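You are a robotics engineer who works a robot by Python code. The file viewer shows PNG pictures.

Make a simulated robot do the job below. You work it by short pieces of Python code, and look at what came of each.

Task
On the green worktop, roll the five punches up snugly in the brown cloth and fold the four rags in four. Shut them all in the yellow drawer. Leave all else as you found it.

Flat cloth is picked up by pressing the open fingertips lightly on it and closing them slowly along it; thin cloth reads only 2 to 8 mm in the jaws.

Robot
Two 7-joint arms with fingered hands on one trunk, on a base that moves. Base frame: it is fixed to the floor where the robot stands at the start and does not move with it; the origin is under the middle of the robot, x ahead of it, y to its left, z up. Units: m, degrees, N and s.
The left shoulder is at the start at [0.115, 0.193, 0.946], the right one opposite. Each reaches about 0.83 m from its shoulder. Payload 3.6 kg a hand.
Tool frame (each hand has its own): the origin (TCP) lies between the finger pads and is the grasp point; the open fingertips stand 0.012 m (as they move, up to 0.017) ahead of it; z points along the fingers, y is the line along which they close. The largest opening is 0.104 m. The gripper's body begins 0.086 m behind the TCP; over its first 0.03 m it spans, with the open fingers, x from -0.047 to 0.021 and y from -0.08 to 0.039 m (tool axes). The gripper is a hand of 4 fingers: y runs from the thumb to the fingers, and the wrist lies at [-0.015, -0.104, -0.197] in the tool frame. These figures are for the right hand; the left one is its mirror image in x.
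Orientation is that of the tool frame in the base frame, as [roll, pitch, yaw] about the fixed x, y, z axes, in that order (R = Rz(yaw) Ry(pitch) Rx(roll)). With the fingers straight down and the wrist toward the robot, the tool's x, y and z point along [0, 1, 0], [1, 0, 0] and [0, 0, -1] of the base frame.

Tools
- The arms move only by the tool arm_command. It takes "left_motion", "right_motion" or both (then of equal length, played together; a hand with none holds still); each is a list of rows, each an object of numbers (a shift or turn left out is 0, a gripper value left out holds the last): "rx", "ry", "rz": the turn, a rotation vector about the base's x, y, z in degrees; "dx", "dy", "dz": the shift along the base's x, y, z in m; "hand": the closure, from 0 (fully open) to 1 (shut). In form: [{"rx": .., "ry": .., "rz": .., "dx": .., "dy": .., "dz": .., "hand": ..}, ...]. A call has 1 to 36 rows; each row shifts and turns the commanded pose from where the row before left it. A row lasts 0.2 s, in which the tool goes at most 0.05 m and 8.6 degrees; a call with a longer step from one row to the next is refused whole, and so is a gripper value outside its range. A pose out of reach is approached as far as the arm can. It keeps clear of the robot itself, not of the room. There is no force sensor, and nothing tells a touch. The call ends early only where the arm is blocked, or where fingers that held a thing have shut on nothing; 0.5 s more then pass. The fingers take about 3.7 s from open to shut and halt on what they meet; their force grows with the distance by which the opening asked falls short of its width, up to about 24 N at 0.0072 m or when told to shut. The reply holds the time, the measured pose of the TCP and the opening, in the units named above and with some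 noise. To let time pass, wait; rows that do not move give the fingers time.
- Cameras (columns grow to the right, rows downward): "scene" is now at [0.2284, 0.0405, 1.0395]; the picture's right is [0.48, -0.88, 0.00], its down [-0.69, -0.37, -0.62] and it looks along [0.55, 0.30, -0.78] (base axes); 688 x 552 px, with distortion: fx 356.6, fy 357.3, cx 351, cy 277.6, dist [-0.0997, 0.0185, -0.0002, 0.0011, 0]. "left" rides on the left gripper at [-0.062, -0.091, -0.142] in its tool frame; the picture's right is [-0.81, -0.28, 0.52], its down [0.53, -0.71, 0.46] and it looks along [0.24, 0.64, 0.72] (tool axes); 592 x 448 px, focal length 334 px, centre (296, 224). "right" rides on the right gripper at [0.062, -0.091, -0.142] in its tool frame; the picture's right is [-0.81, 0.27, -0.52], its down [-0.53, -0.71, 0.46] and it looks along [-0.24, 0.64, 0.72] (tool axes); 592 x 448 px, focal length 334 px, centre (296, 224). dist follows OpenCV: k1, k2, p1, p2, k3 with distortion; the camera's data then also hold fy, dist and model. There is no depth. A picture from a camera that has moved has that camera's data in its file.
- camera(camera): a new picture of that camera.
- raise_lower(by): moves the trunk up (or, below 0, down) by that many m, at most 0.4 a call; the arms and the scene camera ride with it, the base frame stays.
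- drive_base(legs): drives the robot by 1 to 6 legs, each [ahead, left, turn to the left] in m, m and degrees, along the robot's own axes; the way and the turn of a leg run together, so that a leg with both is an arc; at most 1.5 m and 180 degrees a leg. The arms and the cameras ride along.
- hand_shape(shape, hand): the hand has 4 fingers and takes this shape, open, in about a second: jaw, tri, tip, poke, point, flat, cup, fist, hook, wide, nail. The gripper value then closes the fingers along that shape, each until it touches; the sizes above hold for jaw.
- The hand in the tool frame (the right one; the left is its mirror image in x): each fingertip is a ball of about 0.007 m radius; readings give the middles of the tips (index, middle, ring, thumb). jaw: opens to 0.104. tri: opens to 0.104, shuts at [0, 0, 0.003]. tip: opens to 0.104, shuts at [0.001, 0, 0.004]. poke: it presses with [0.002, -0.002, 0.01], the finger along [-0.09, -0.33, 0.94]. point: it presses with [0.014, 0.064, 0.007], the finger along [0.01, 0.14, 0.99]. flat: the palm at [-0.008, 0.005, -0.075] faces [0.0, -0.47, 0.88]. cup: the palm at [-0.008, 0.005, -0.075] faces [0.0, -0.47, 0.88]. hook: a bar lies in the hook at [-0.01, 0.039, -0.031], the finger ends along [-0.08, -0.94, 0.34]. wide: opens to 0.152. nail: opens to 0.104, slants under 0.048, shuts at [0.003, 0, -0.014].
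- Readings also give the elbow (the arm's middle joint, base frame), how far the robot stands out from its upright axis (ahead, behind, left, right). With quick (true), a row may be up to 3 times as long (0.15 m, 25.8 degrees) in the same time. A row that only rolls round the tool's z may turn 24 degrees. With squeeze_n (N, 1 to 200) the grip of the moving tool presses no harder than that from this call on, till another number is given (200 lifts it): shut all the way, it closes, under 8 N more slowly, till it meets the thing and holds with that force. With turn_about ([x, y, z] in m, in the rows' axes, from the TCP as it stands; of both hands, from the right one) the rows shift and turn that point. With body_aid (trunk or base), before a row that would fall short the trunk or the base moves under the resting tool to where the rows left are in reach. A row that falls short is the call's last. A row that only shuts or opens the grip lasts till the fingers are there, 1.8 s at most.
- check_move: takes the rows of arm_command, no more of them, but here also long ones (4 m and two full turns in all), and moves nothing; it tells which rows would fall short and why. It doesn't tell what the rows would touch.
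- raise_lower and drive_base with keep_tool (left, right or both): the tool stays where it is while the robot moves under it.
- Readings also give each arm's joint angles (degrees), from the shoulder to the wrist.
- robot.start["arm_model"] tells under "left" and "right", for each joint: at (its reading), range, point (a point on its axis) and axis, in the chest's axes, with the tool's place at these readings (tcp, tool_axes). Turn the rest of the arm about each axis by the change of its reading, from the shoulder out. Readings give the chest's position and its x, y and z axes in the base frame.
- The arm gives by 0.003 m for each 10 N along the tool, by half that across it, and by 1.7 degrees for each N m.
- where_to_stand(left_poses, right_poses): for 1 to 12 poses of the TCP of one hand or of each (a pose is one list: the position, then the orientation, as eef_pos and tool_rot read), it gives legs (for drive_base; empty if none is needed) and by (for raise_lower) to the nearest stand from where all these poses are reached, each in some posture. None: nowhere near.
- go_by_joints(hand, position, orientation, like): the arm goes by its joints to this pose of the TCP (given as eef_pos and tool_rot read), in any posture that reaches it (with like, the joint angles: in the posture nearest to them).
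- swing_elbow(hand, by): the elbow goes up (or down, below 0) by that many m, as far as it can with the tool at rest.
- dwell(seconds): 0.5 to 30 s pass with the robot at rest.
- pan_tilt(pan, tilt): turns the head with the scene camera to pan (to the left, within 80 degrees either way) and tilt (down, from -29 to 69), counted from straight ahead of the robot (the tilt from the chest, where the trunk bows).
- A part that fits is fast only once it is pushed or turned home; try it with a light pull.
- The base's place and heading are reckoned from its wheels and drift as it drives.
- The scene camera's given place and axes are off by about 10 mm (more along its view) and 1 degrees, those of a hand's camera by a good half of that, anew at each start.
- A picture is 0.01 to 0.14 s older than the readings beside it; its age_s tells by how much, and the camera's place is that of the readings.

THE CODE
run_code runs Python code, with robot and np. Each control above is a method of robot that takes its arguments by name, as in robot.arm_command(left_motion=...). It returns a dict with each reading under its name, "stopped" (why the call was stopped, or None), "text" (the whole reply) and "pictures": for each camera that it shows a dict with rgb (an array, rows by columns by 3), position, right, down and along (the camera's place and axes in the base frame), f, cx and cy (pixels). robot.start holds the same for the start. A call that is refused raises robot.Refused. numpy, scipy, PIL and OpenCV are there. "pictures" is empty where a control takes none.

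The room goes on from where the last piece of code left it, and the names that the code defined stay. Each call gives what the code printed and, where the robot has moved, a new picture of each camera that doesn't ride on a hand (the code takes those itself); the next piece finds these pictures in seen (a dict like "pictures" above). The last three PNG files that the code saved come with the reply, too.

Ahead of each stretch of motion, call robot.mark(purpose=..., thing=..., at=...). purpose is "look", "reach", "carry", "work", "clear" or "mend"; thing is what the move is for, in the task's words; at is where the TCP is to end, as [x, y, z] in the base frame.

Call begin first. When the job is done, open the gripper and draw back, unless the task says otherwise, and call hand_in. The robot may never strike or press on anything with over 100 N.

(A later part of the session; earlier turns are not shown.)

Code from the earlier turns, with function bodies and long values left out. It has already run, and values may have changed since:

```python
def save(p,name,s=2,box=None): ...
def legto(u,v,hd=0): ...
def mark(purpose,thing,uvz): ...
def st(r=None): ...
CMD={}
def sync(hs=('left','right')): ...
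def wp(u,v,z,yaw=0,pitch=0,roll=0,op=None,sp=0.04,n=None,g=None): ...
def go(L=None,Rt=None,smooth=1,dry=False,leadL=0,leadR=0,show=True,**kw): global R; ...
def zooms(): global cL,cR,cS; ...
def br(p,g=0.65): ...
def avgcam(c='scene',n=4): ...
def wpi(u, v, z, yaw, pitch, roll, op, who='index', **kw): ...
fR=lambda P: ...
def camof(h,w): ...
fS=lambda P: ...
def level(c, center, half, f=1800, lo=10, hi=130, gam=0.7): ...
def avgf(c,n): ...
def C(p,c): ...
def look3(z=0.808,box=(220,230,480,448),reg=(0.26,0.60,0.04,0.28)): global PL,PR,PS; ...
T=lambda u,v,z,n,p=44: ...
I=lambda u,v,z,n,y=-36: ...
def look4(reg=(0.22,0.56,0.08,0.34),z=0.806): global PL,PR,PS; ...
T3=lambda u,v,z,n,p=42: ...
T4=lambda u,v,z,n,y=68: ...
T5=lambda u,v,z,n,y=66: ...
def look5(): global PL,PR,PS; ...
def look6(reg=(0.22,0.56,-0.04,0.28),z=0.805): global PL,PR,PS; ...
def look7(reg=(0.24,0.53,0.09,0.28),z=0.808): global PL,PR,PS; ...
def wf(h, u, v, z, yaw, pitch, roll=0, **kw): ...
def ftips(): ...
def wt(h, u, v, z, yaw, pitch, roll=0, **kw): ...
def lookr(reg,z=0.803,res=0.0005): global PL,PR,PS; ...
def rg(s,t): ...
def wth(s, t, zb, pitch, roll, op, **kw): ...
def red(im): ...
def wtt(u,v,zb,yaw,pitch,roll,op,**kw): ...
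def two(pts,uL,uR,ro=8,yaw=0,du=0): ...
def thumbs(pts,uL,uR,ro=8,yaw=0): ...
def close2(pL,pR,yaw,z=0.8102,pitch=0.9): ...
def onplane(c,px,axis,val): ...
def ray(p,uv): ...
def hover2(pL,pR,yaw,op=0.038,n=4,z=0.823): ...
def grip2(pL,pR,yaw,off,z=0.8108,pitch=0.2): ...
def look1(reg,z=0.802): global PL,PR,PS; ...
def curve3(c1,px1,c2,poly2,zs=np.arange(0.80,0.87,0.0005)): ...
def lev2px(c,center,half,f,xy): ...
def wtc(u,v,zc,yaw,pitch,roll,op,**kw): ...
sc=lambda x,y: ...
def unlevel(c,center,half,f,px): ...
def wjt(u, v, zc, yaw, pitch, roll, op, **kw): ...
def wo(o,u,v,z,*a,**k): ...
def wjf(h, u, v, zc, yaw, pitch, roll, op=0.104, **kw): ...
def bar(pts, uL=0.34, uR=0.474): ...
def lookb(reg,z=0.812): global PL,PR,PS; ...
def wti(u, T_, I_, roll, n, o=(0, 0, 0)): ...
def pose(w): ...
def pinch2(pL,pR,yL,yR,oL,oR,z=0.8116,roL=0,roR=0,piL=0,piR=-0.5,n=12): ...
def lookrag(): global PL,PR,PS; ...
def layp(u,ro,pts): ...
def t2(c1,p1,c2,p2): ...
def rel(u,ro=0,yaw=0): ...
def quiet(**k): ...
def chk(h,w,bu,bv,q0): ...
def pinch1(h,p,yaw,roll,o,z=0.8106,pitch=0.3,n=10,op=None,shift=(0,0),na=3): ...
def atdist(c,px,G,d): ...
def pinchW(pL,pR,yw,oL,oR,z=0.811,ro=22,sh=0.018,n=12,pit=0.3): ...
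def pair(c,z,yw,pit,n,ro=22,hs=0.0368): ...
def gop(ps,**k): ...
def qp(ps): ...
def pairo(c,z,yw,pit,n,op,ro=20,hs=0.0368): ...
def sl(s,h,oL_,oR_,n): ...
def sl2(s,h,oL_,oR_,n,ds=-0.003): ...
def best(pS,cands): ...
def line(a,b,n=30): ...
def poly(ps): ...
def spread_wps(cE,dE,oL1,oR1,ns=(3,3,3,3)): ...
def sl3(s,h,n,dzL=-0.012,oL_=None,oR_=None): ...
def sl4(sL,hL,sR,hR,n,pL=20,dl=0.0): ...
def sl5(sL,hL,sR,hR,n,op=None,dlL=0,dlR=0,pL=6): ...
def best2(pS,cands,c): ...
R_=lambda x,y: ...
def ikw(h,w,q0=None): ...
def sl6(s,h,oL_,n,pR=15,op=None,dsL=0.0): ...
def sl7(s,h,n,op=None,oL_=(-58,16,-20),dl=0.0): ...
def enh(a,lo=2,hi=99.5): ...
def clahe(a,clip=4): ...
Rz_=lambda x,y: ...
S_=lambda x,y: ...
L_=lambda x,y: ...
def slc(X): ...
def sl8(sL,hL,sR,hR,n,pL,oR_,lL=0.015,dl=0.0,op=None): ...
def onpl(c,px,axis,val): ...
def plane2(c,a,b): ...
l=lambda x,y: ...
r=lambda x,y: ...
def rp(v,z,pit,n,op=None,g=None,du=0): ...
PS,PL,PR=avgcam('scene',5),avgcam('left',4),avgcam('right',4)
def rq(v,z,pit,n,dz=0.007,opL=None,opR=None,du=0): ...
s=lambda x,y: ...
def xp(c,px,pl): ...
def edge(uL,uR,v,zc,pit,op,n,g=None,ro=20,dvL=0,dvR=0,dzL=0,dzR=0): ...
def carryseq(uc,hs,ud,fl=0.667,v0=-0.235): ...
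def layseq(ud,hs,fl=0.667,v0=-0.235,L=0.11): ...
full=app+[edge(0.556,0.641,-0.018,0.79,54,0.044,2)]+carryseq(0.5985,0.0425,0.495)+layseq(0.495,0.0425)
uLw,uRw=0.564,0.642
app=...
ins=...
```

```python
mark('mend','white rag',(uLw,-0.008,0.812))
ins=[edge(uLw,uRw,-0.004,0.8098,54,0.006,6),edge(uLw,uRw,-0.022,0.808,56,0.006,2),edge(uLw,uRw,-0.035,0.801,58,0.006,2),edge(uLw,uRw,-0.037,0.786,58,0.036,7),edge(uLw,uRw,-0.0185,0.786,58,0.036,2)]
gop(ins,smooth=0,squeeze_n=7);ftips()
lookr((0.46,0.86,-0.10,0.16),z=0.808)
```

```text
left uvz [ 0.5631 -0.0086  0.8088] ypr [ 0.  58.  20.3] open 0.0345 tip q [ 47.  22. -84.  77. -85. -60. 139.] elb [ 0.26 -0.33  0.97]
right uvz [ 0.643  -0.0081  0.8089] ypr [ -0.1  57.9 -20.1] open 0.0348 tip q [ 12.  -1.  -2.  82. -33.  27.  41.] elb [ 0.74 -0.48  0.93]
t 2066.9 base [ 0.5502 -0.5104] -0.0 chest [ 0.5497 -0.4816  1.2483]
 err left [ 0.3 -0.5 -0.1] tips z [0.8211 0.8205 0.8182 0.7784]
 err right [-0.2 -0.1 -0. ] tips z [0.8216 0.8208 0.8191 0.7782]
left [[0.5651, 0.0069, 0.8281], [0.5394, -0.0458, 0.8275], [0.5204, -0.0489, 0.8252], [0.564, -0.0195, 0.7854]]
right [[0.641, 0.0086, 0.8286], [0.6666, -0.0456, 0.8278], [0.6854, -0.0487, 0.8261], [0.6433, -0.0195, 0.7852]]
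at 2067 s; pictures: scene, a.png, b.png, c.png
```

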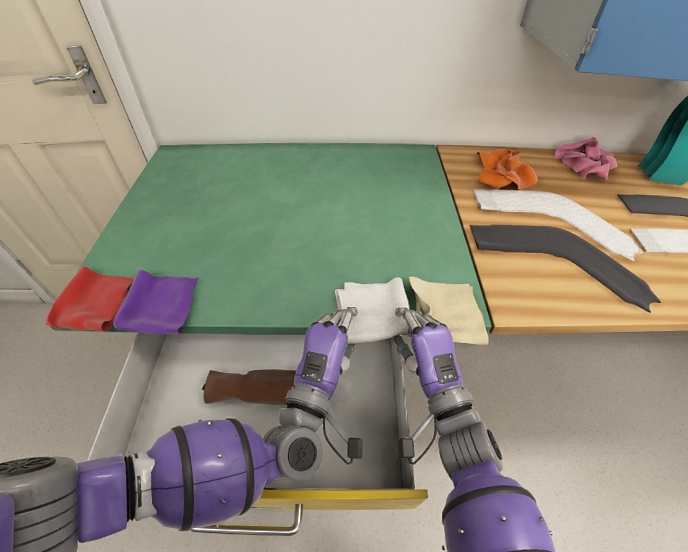

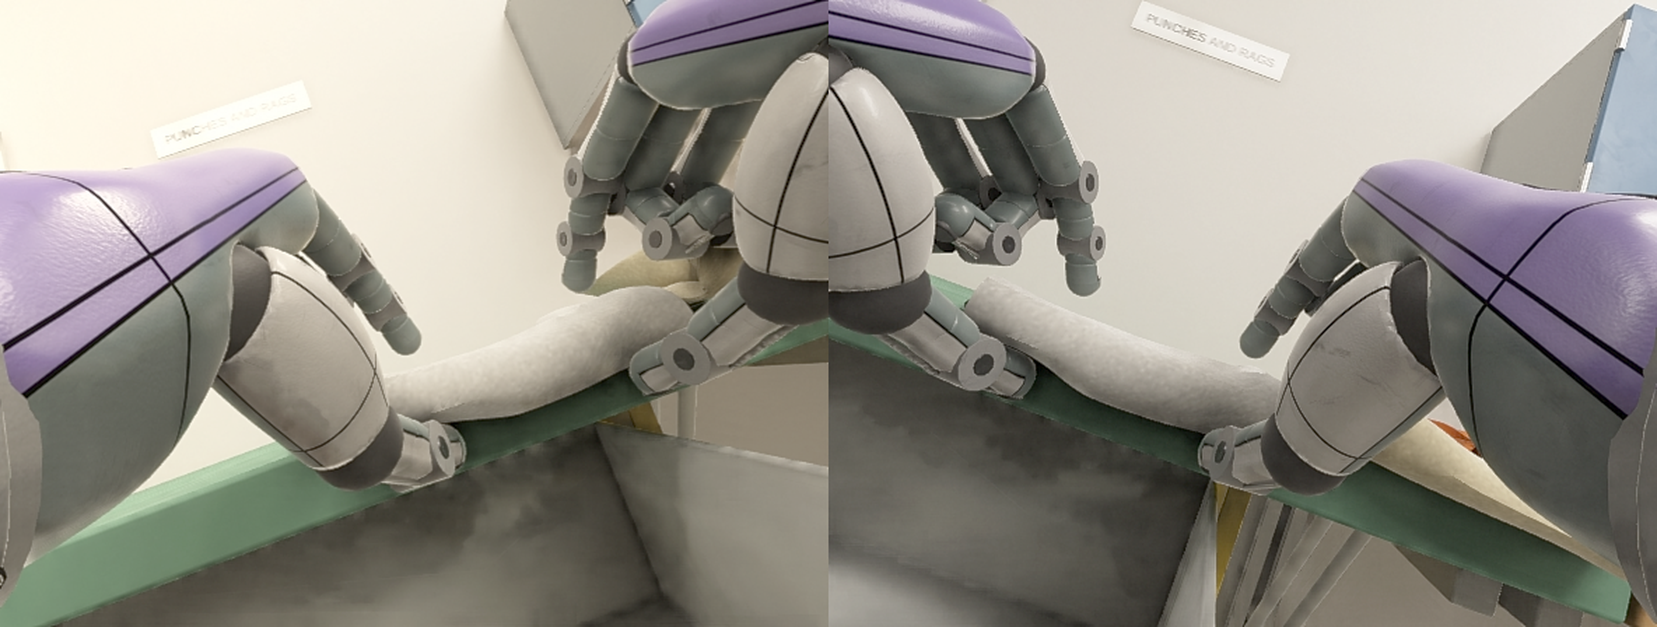

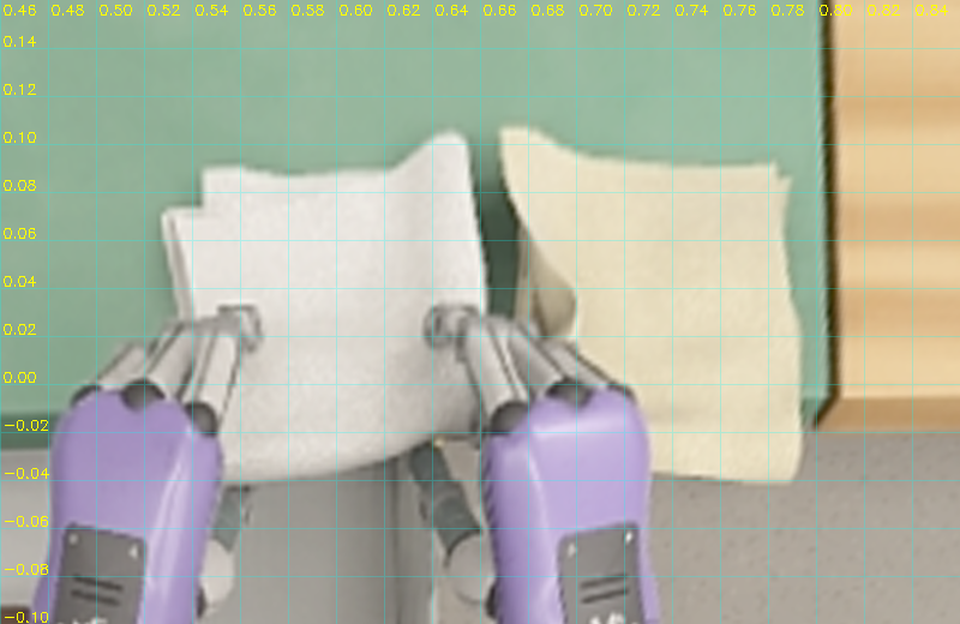

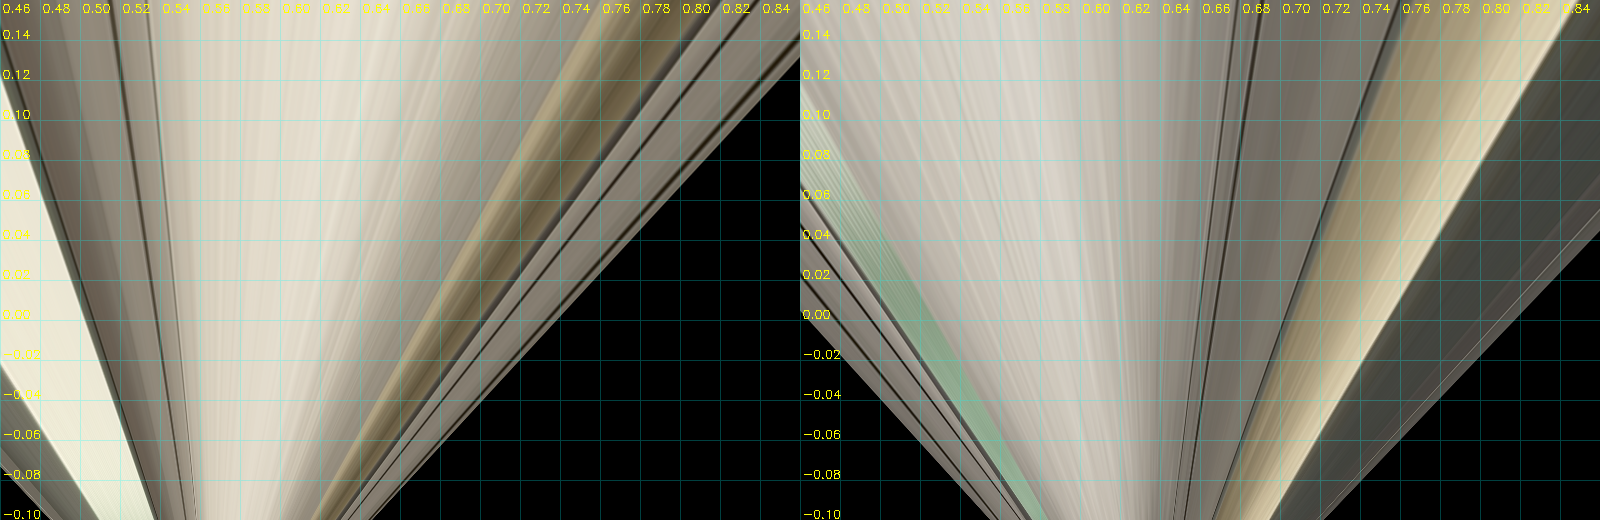

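```python
def ix(u,v,z,pit,ro,op,n,g=None):
    w=wpi(u,v,z,0,pit,ro,op,n=n)
    if g is not None: w['g']=g
    return w
mark('reach','white rag',(uLw,-0.016,0.807))
L=[ix(uLw,0.001,0.8205,58,20,0.024,3),ix(uLw,-0.005,0.8145,58,20,0.014,3),ix(uLw,-0.011,0.8135,58,20,0.002,4,g=1),ix(uLw,-0.011,0.815,58,20,0.002,2,g=1)]
Rt=[ix(uRw,0.006,0.8145,51,-20,0.025,3),ix(uRw,-0.003,0.8138,57,-20,0.015,3),ix(uRw,-0.011,0.8135,58,-20,0.002,4,g=1),ix(uRw,-0.011,0.815,58,-20,0.002,2,g=1)]
go(L=L,Rt=Rt,smooth=0,squeeze_n=7);ftips()
lookr((0.46,0.86,-0.10,0.16),z=0.808)
```

```text
left uvz [ 0.5626 -0.0182  0.8098] ypr [-0.1 57.9 20.2] open 0.0113 tip q [ 46.  23. -84.  79. -85. -60. 138.] elb [ 0.26 -0.33  0.97]
right uvz [ 0.6429 -0.0178  0.8098] ypr [ -0.1  58.1 -20.2] open 0.0145 tip q [ 10.  -1.  -2.  83. -33.  28.  40.] elb [ 0.74 -0.49  0.93]
t 2069.7 base [ 0.5502 -0.5104] -0.0 chest [ 0.5497 -0.4815  1.2483]
 err left [-0.2 -0.1 -0.2] tips z [0.8094 0.8292 0.8279 0.7946]
 err right [-0.3  0.2 -0.2] tips z [0.8086 0.8282 0.8269 0.7927]
left [[0.5647, -0.0103, 0.8164], [0.5337, -0.0624, 0.8362], [0.5159, -0.065, 0.8349], [0.5642, -0.0213, 0.8016]]
right [[0.6396, -0.0118, 0.8156], [0.6709, -0.0644, 0.8352], [0.6888, -0.0658, 0.8339], [0.6401, -0.0224, 0.7997]]
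at 2070 s; pictures: scene, a.png, b.png, c.png
```

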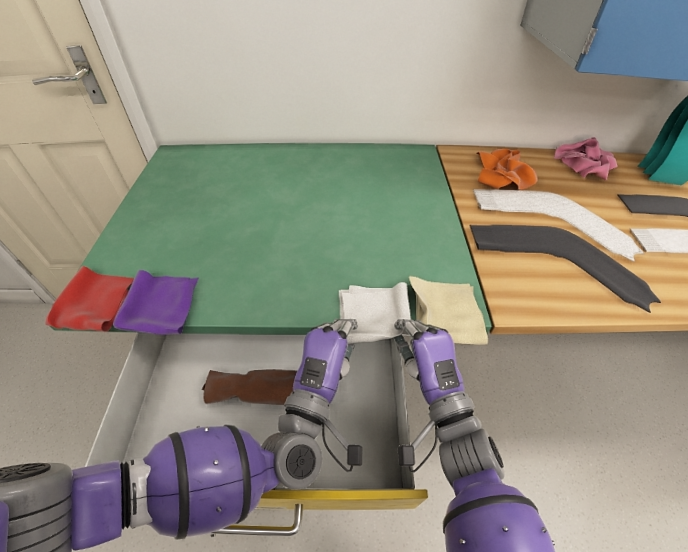

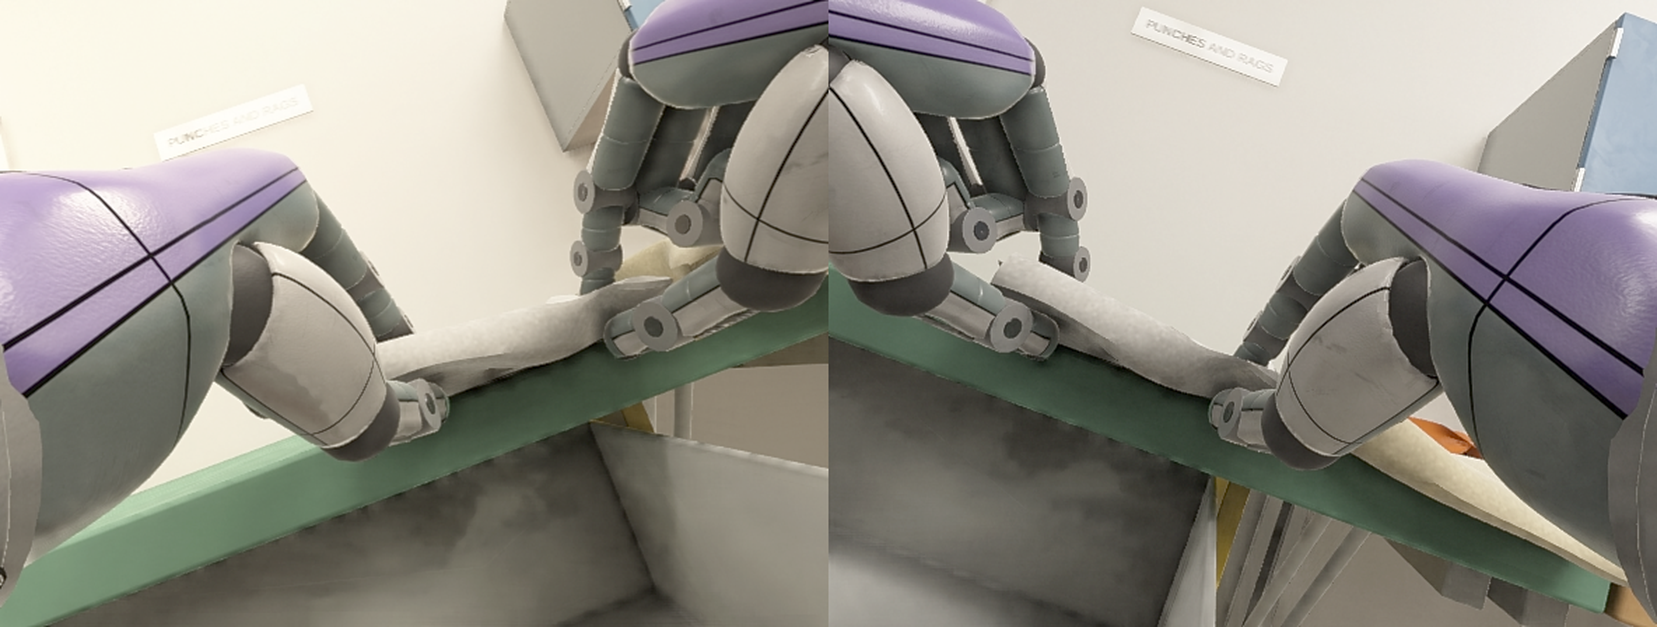

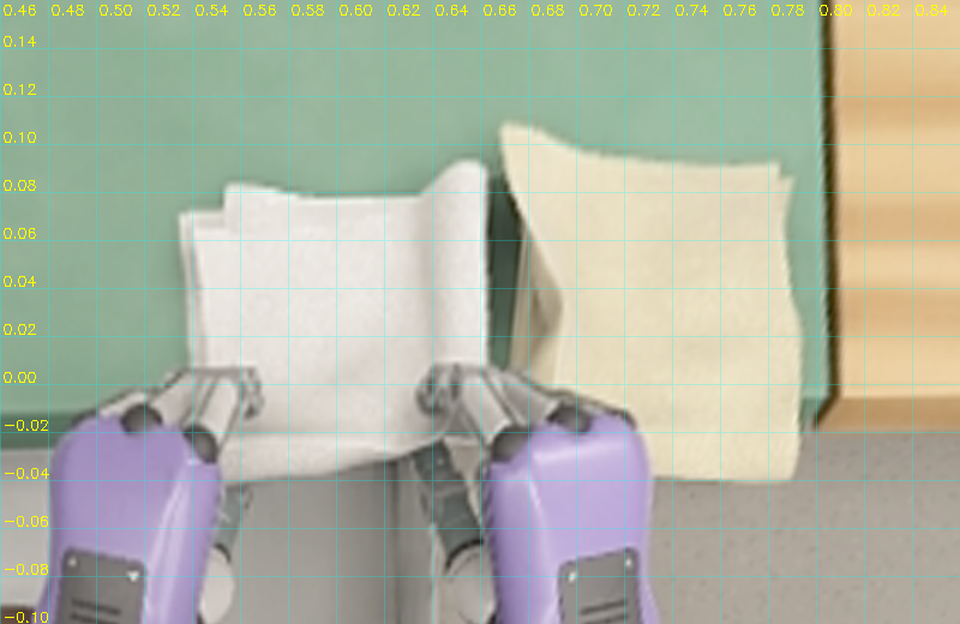

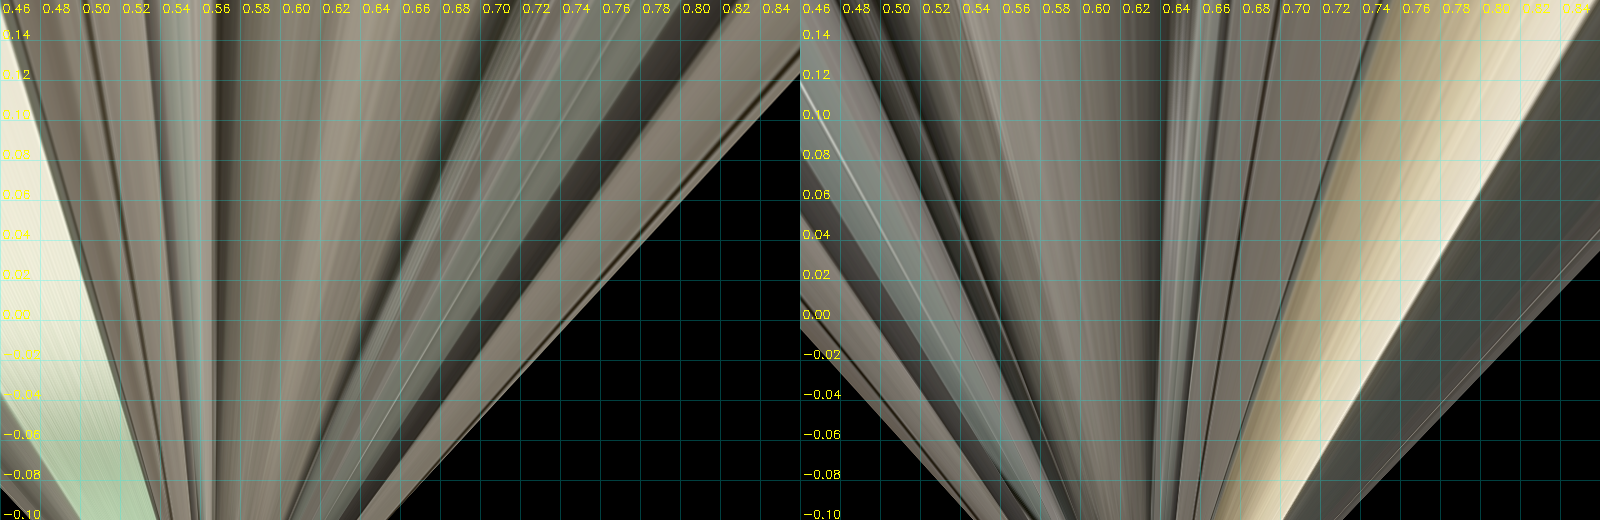

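```python
uc=0.603;hs=0.040
mark('carry','white rag',(uc-hs,0.0,0.925))
ps=[pair((uc,-0.016),0.826,0,56,2,20,hs),pair((uc,-0.004),0.86,0,47,2,20,hs),pair((uc,0.004),0.895,0,37,2,20,hs),pair((uc,0.002),0.922,0,28,2,20,hs)]
rest=carryseq(uc,hs,0.495)[3:]+layseq(0.495,hs)
print(qp(ps+rest))
gop(ps,squeeze_n=7)
lookr((0.46,0.86,-0.10,0.16),z=0.808)
save(br(PS)['rgb'],'b.png',5,box=(280,230,480,380))
```

```text
(True, 'rows 28 in reach\n')
left uvz [0.5627 0.0016 0.9217] ypr [-0.2 28.1 20.2] open 0.0099 tip q [ 61.  33. -74. 114. -15. -60.  92.] elb [ 0.21 -0.28  1.03]
right uvz [0.6427 0.0019 0.9218] ypr [  0.3  27.8 -19.9] open 0.0142 tip q [ 31.  35. -34. 119.   0. -45.  57.] elb [ 0.91 -0.39  0.99]
t 2072.1 base [ 0.5502 -0.5104] -0.0 chest [ 0.5496 -0.4815  1.2484]
 err left [-0.3 -0.4 -0.3] tips z [0.9168 0.9596 0.9598 0.9092]
 err right [-0.3 -0.1 -0.2] tips z [0.9179 0.9604 0.96   0.9081]
at 2073 s; pictures: scene, a.png, c.png, b.png
```

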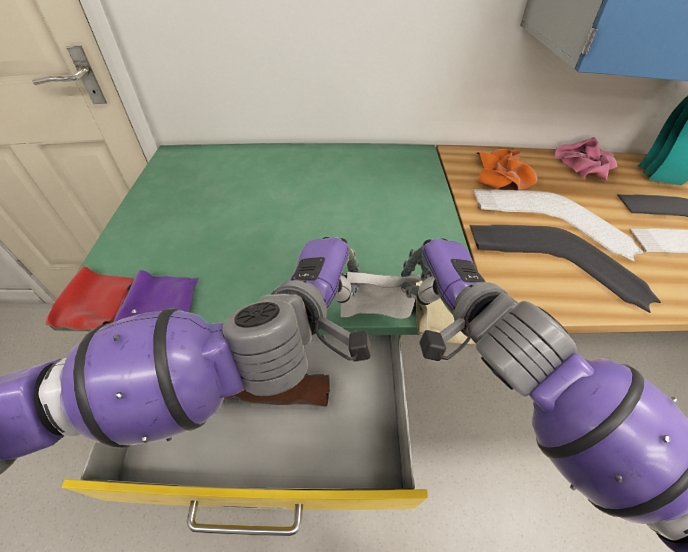

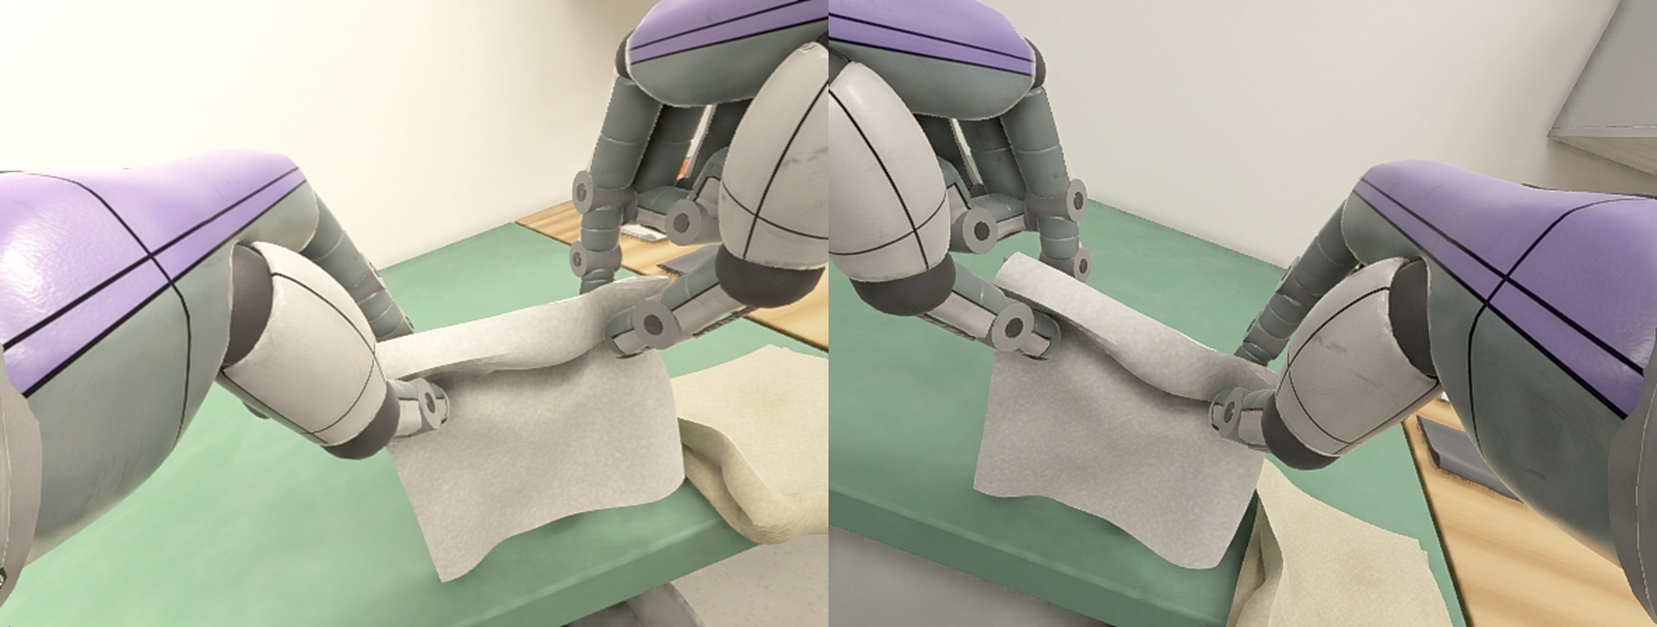

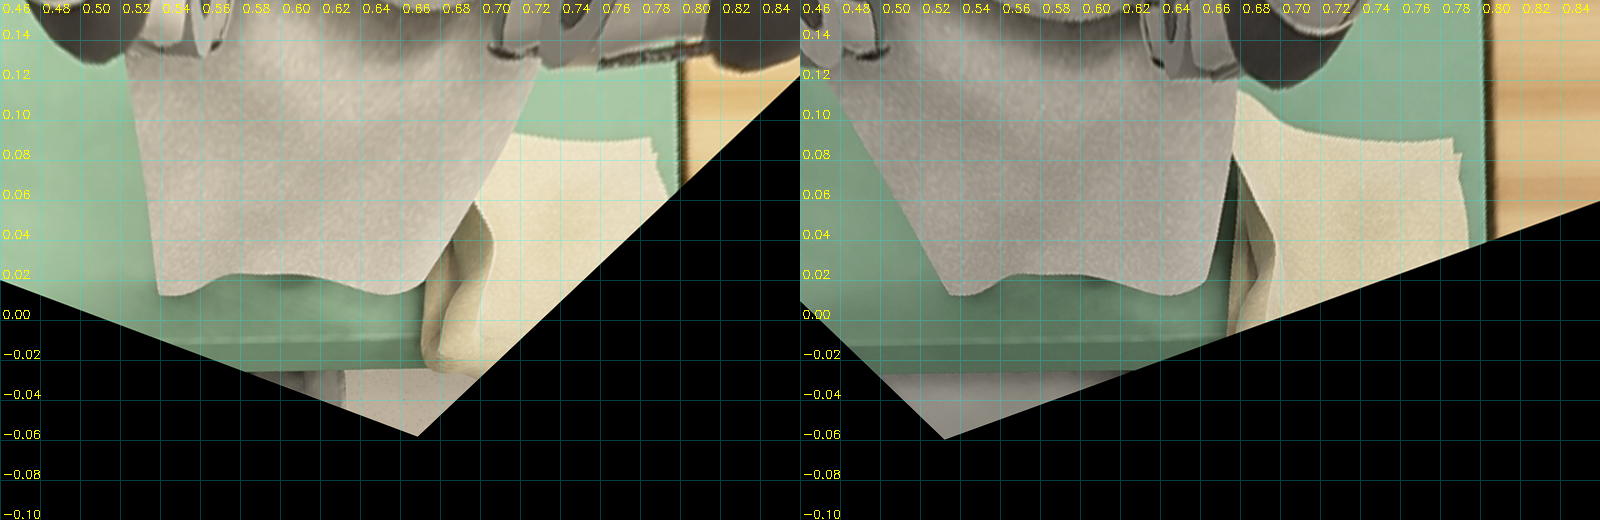

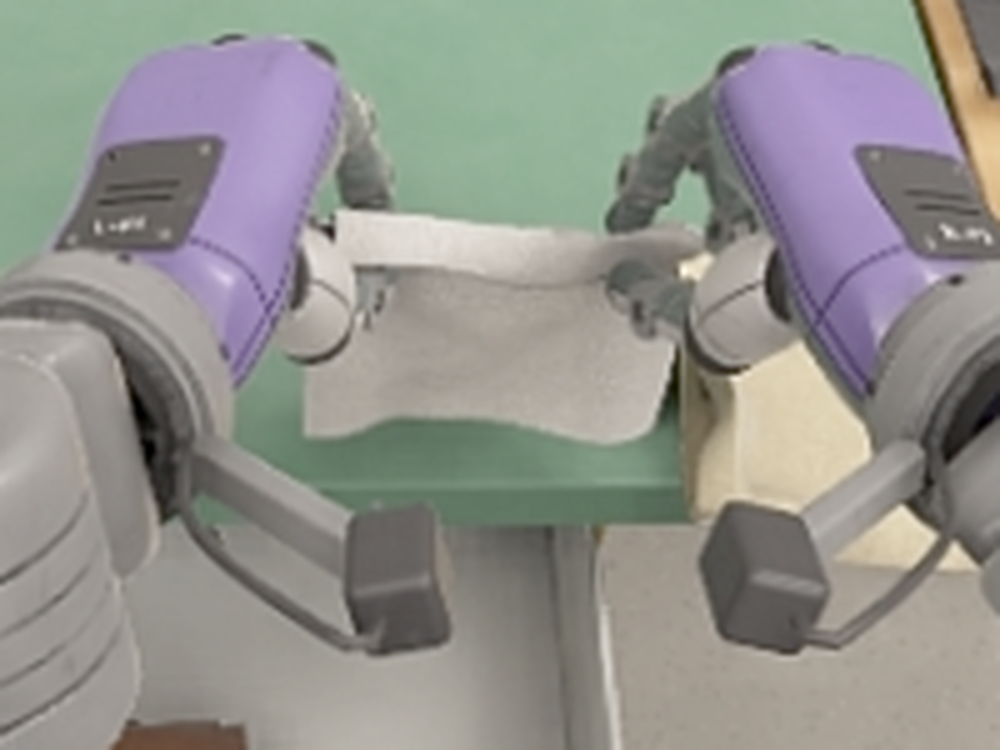

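```python
ud=0.50
mark('carry','white rag',(ud-hs,-0.232,0.79))
ps=[pair((0.582,-0.06),0.922,0,19,2,20,hs),pair((0.535,-0.15),0.885,0,5,3,20,hs),pair((ud+0.003,-0.218),0.825,0,-4,3,20,hs),pair((ud,-0.232),0.79,0,-7,2,20,hs)]
print(qp(ps+layseq(ud,hs)))
gop(ps,squeeze_n=7)
lookr((0.34,0.70,-0.30,-0.02),z=0.667)
save(br(PS)['rgb'],'b.png',3,box=(100,330,480,552))
```

```text
(True, 'rows 22 in reach\n')
left uvz [ 0.4596 -0.2331  0.7892] ypr [ 0.2 -7.1 20. ] open 0.0096 tip q [ 43.  57. -82. 131.  -1. -58.  98.] elb [ 0.11 -0.39  1.06]
right uvz [ 0.54   -0.2323  0.7899] ypr [ -0.1  -7.1 -20. ] open 0.0084 tip q [ 13.  25. -49. 126.  -6. -71.  64.] elb [ 0.85 -0.48  0.95]
t 2075.5 base [ 0.5502 -0.5104] -0.0 chest [ 0.5497 -0.4818  1.2489]
 err left [-0.4 -1.1 -0.8] tips z [0.779  0.8336 0.8355 0.7816]
 err right [ 0.  -0.3 -0.1] tips z [0.7792 0.8359 0.8366 0.7825]
at 2076 s; pictures: scene, a.png, c.png, b.png
```

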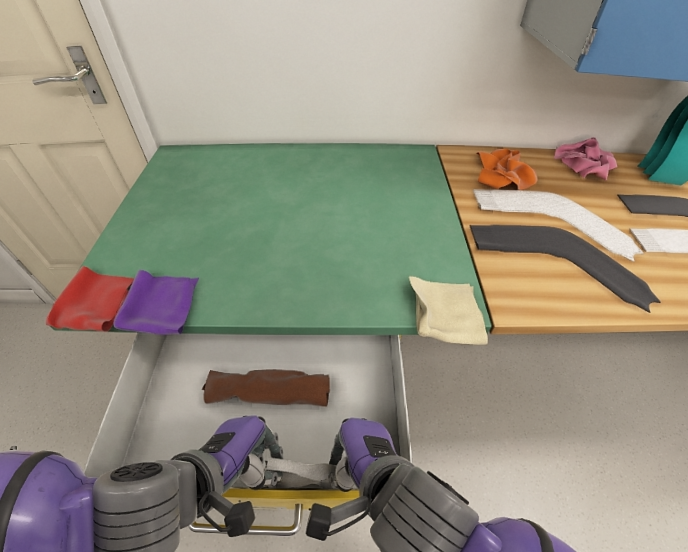

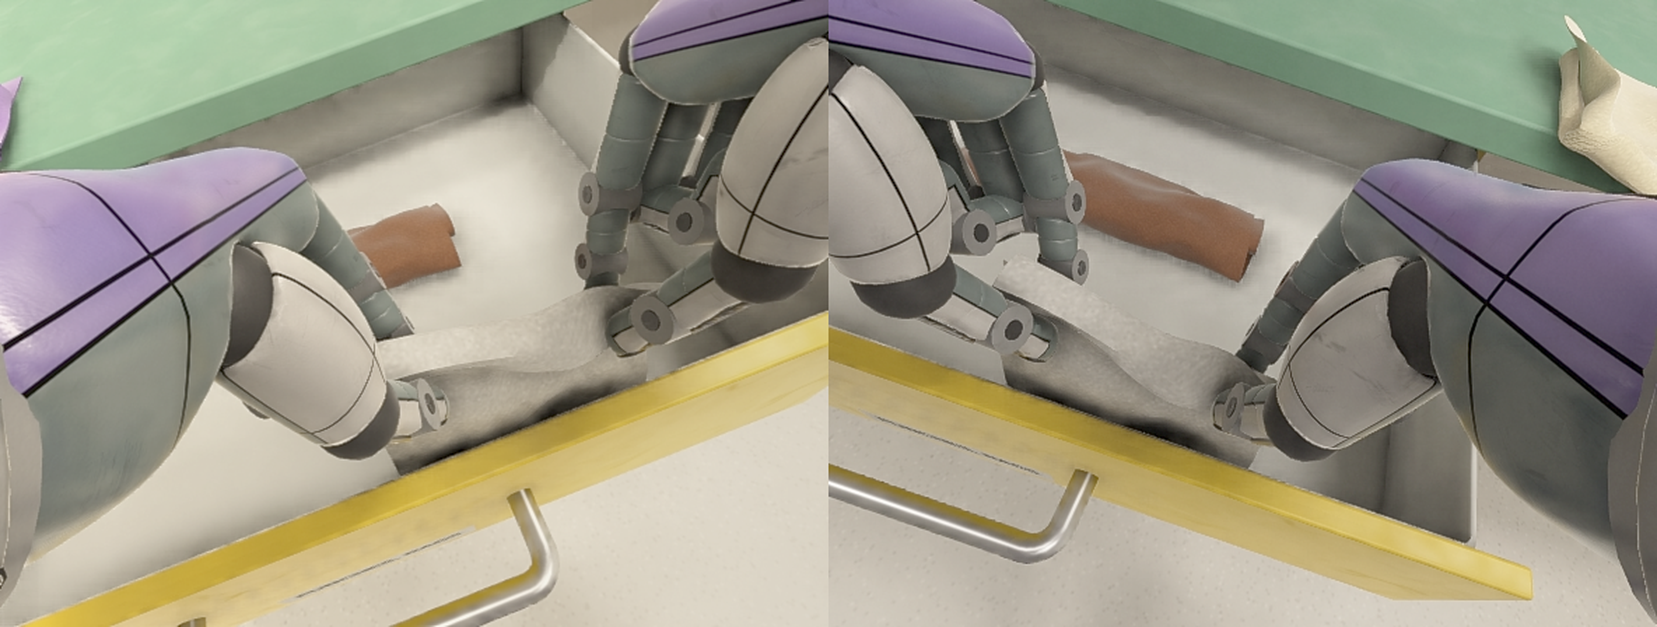

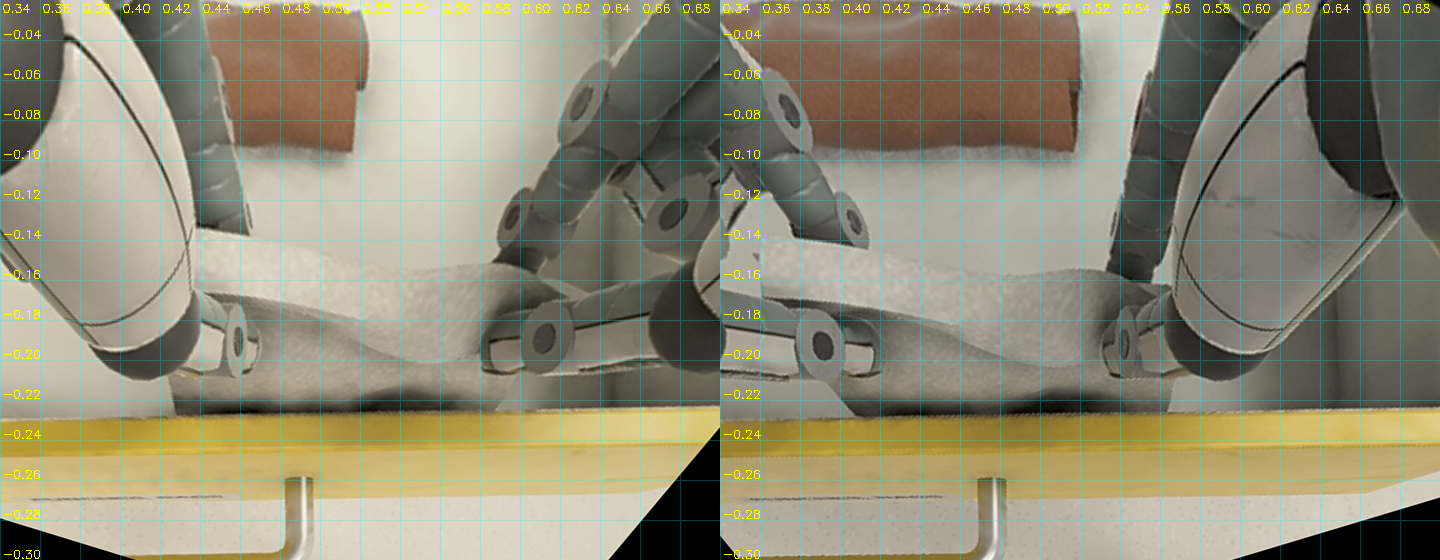

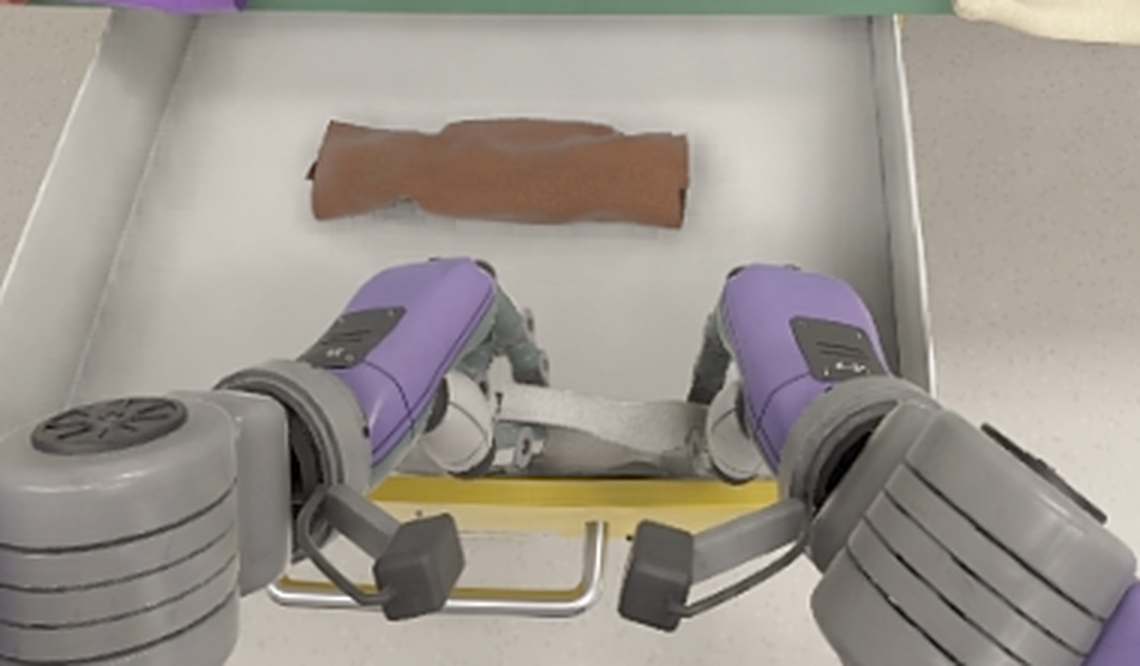

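```python
def lay2(ud,hs,fl=0.667,v0=-0.232,LL=0.105,LR=0.118):
    out=[]
    for f,h,p,n in [(0.02,1.03,-9,1),(0.20,0.91,-11,2),(0.43,0.73,-15,2),(0.655,0.53,-19,2),(0.835,0.365,-22,2),(0.92,0.27,-24,2)]:
        out.append(tuple(wp(ud+sg*hs,v0+f*Lx,fl+h*(Lx if h>0.6 else (Lx+0.11)/2),0,p,-20*sg,n=n) for sg,Lx in ((-1,LL),(1,LR))))
    return out
mark('carry','white rag',(ud-hs,-0.135,0.696))
ps=lay2(ud,hs)
gop(ps,squeeze_n=7);ftips()
lookr((0.34,0.70,-0.30,-0.02),z=0.675)
save(br(PS)['rgb'],'b.png',3,box=(100,330,480,552))
```

```text
left uvz [ 0.4604 -0.1355  0.6964] ypr [ -0.  -23.9  20.3] open 0.0096 tip q [ 60.  42. -86.  93.  42. -43.  74.] elb [ 0.17 -0.3   1.05]
right uvz [ 0.5399 -0.1238  0.6982] ypr [  0.3 -23.7 -20.1] open 0.0067 tip q [ 35.  15. -44.  86.  23. -65.  50.] elb [ 0.8  -0.37  0.95]
t 2078.8 base [ 0.5502 -0.5104] -0.0 chest [ 0.5497 -0.4821  1.2495]
 err left [ 0.4 -0.1  0.4] tips z [0.684  0.7369 0.7393 0.6915]
 err right [-0.1 -0.3  0.4] tips z [0.6856 0.7409 0.7421 0.6937]
left [[0.4639, -0.1286, 0.691], [0.4314, -0.1158, 0.7439], [0.4137, -0.1174, 0.7463], [0.4613, -0.1448, 0.6985]]
right [[0.5378, -0.1185, 0.6926], [0.5678, -0.105, 0.7479], [0.5858, -0.1064, 0.7491], [0.5393, -0.1326, 0.7007]]
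at 2079 s; pictures: scene, a.png, c.png, b.png
```

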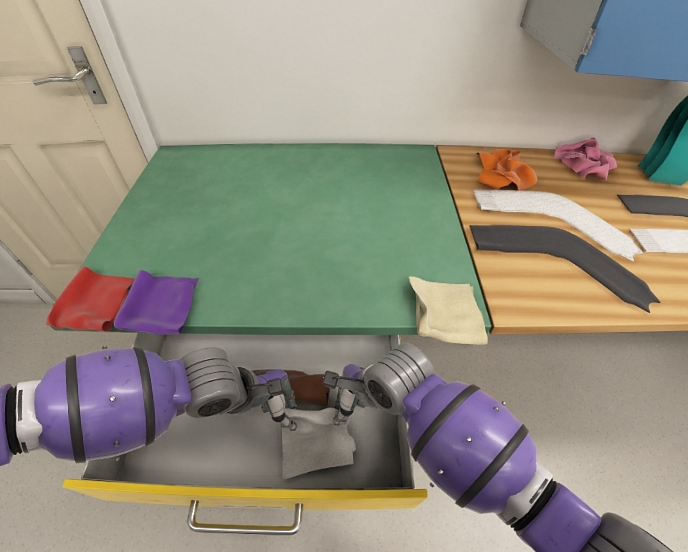

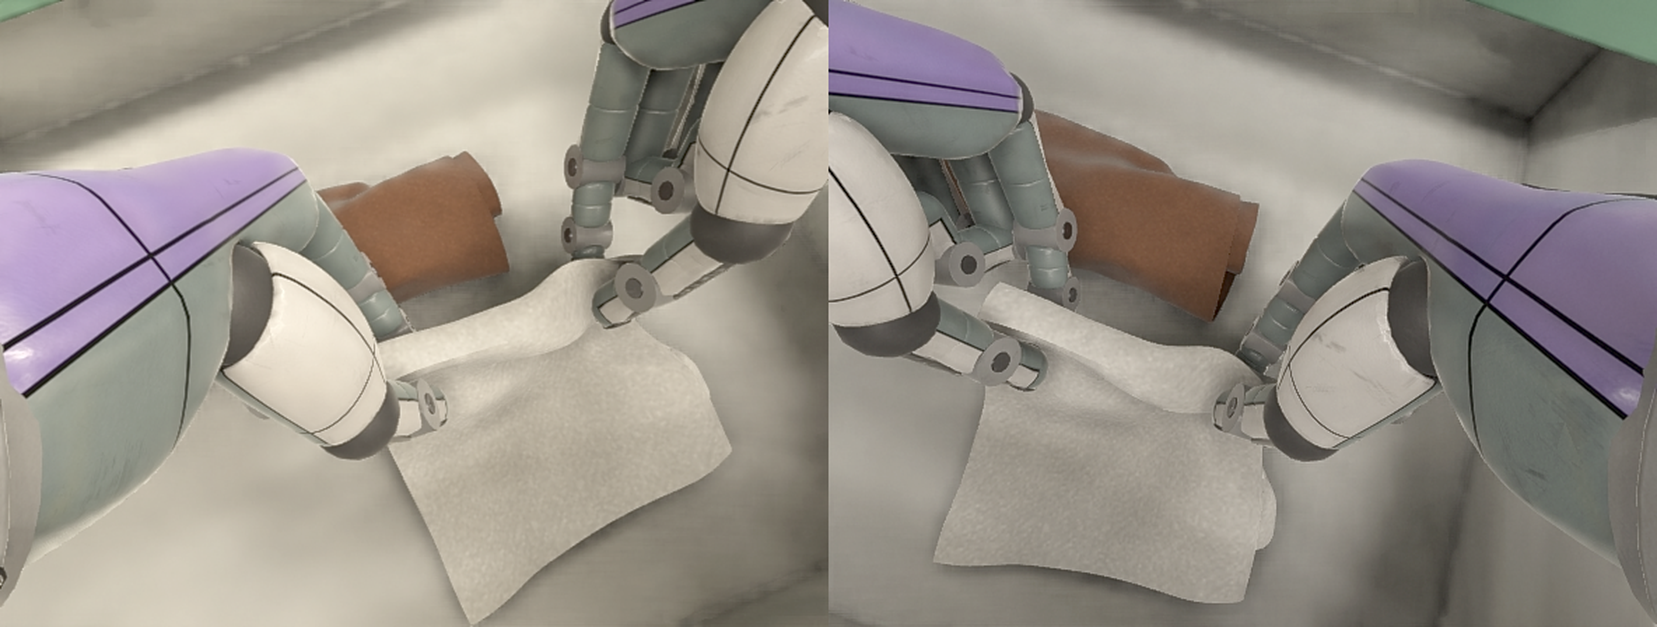

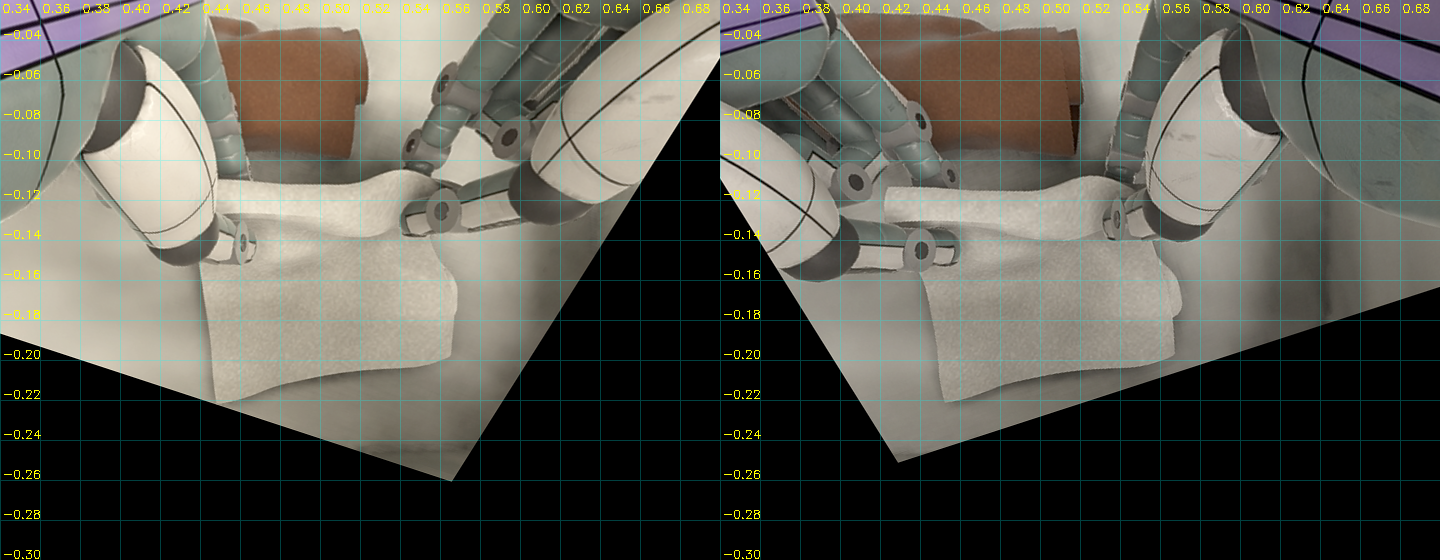

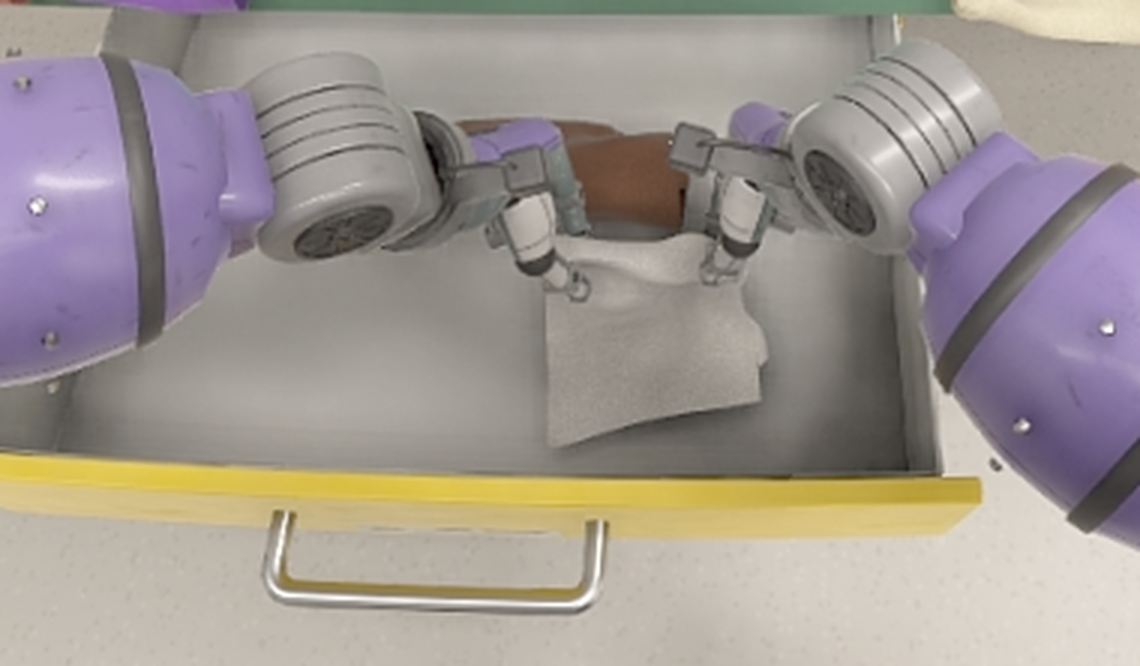

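```python
PS,PL,PR=avgcam('scene',6),avgcam('left',5),avgcam('right',5);zooms()
save(clahe(PR['rgb'],4),'a.png',5,box=(60,230,380,448))
save(clahe(PL['rgb'],4),'b.png',5,box=(270,180,560,448))
save(clahe(PS['rgb'],4),'c.png',11,box=(270,395,380,490))
```

```text
at 2079 s; pictures: a.png, b.png, c.png
```

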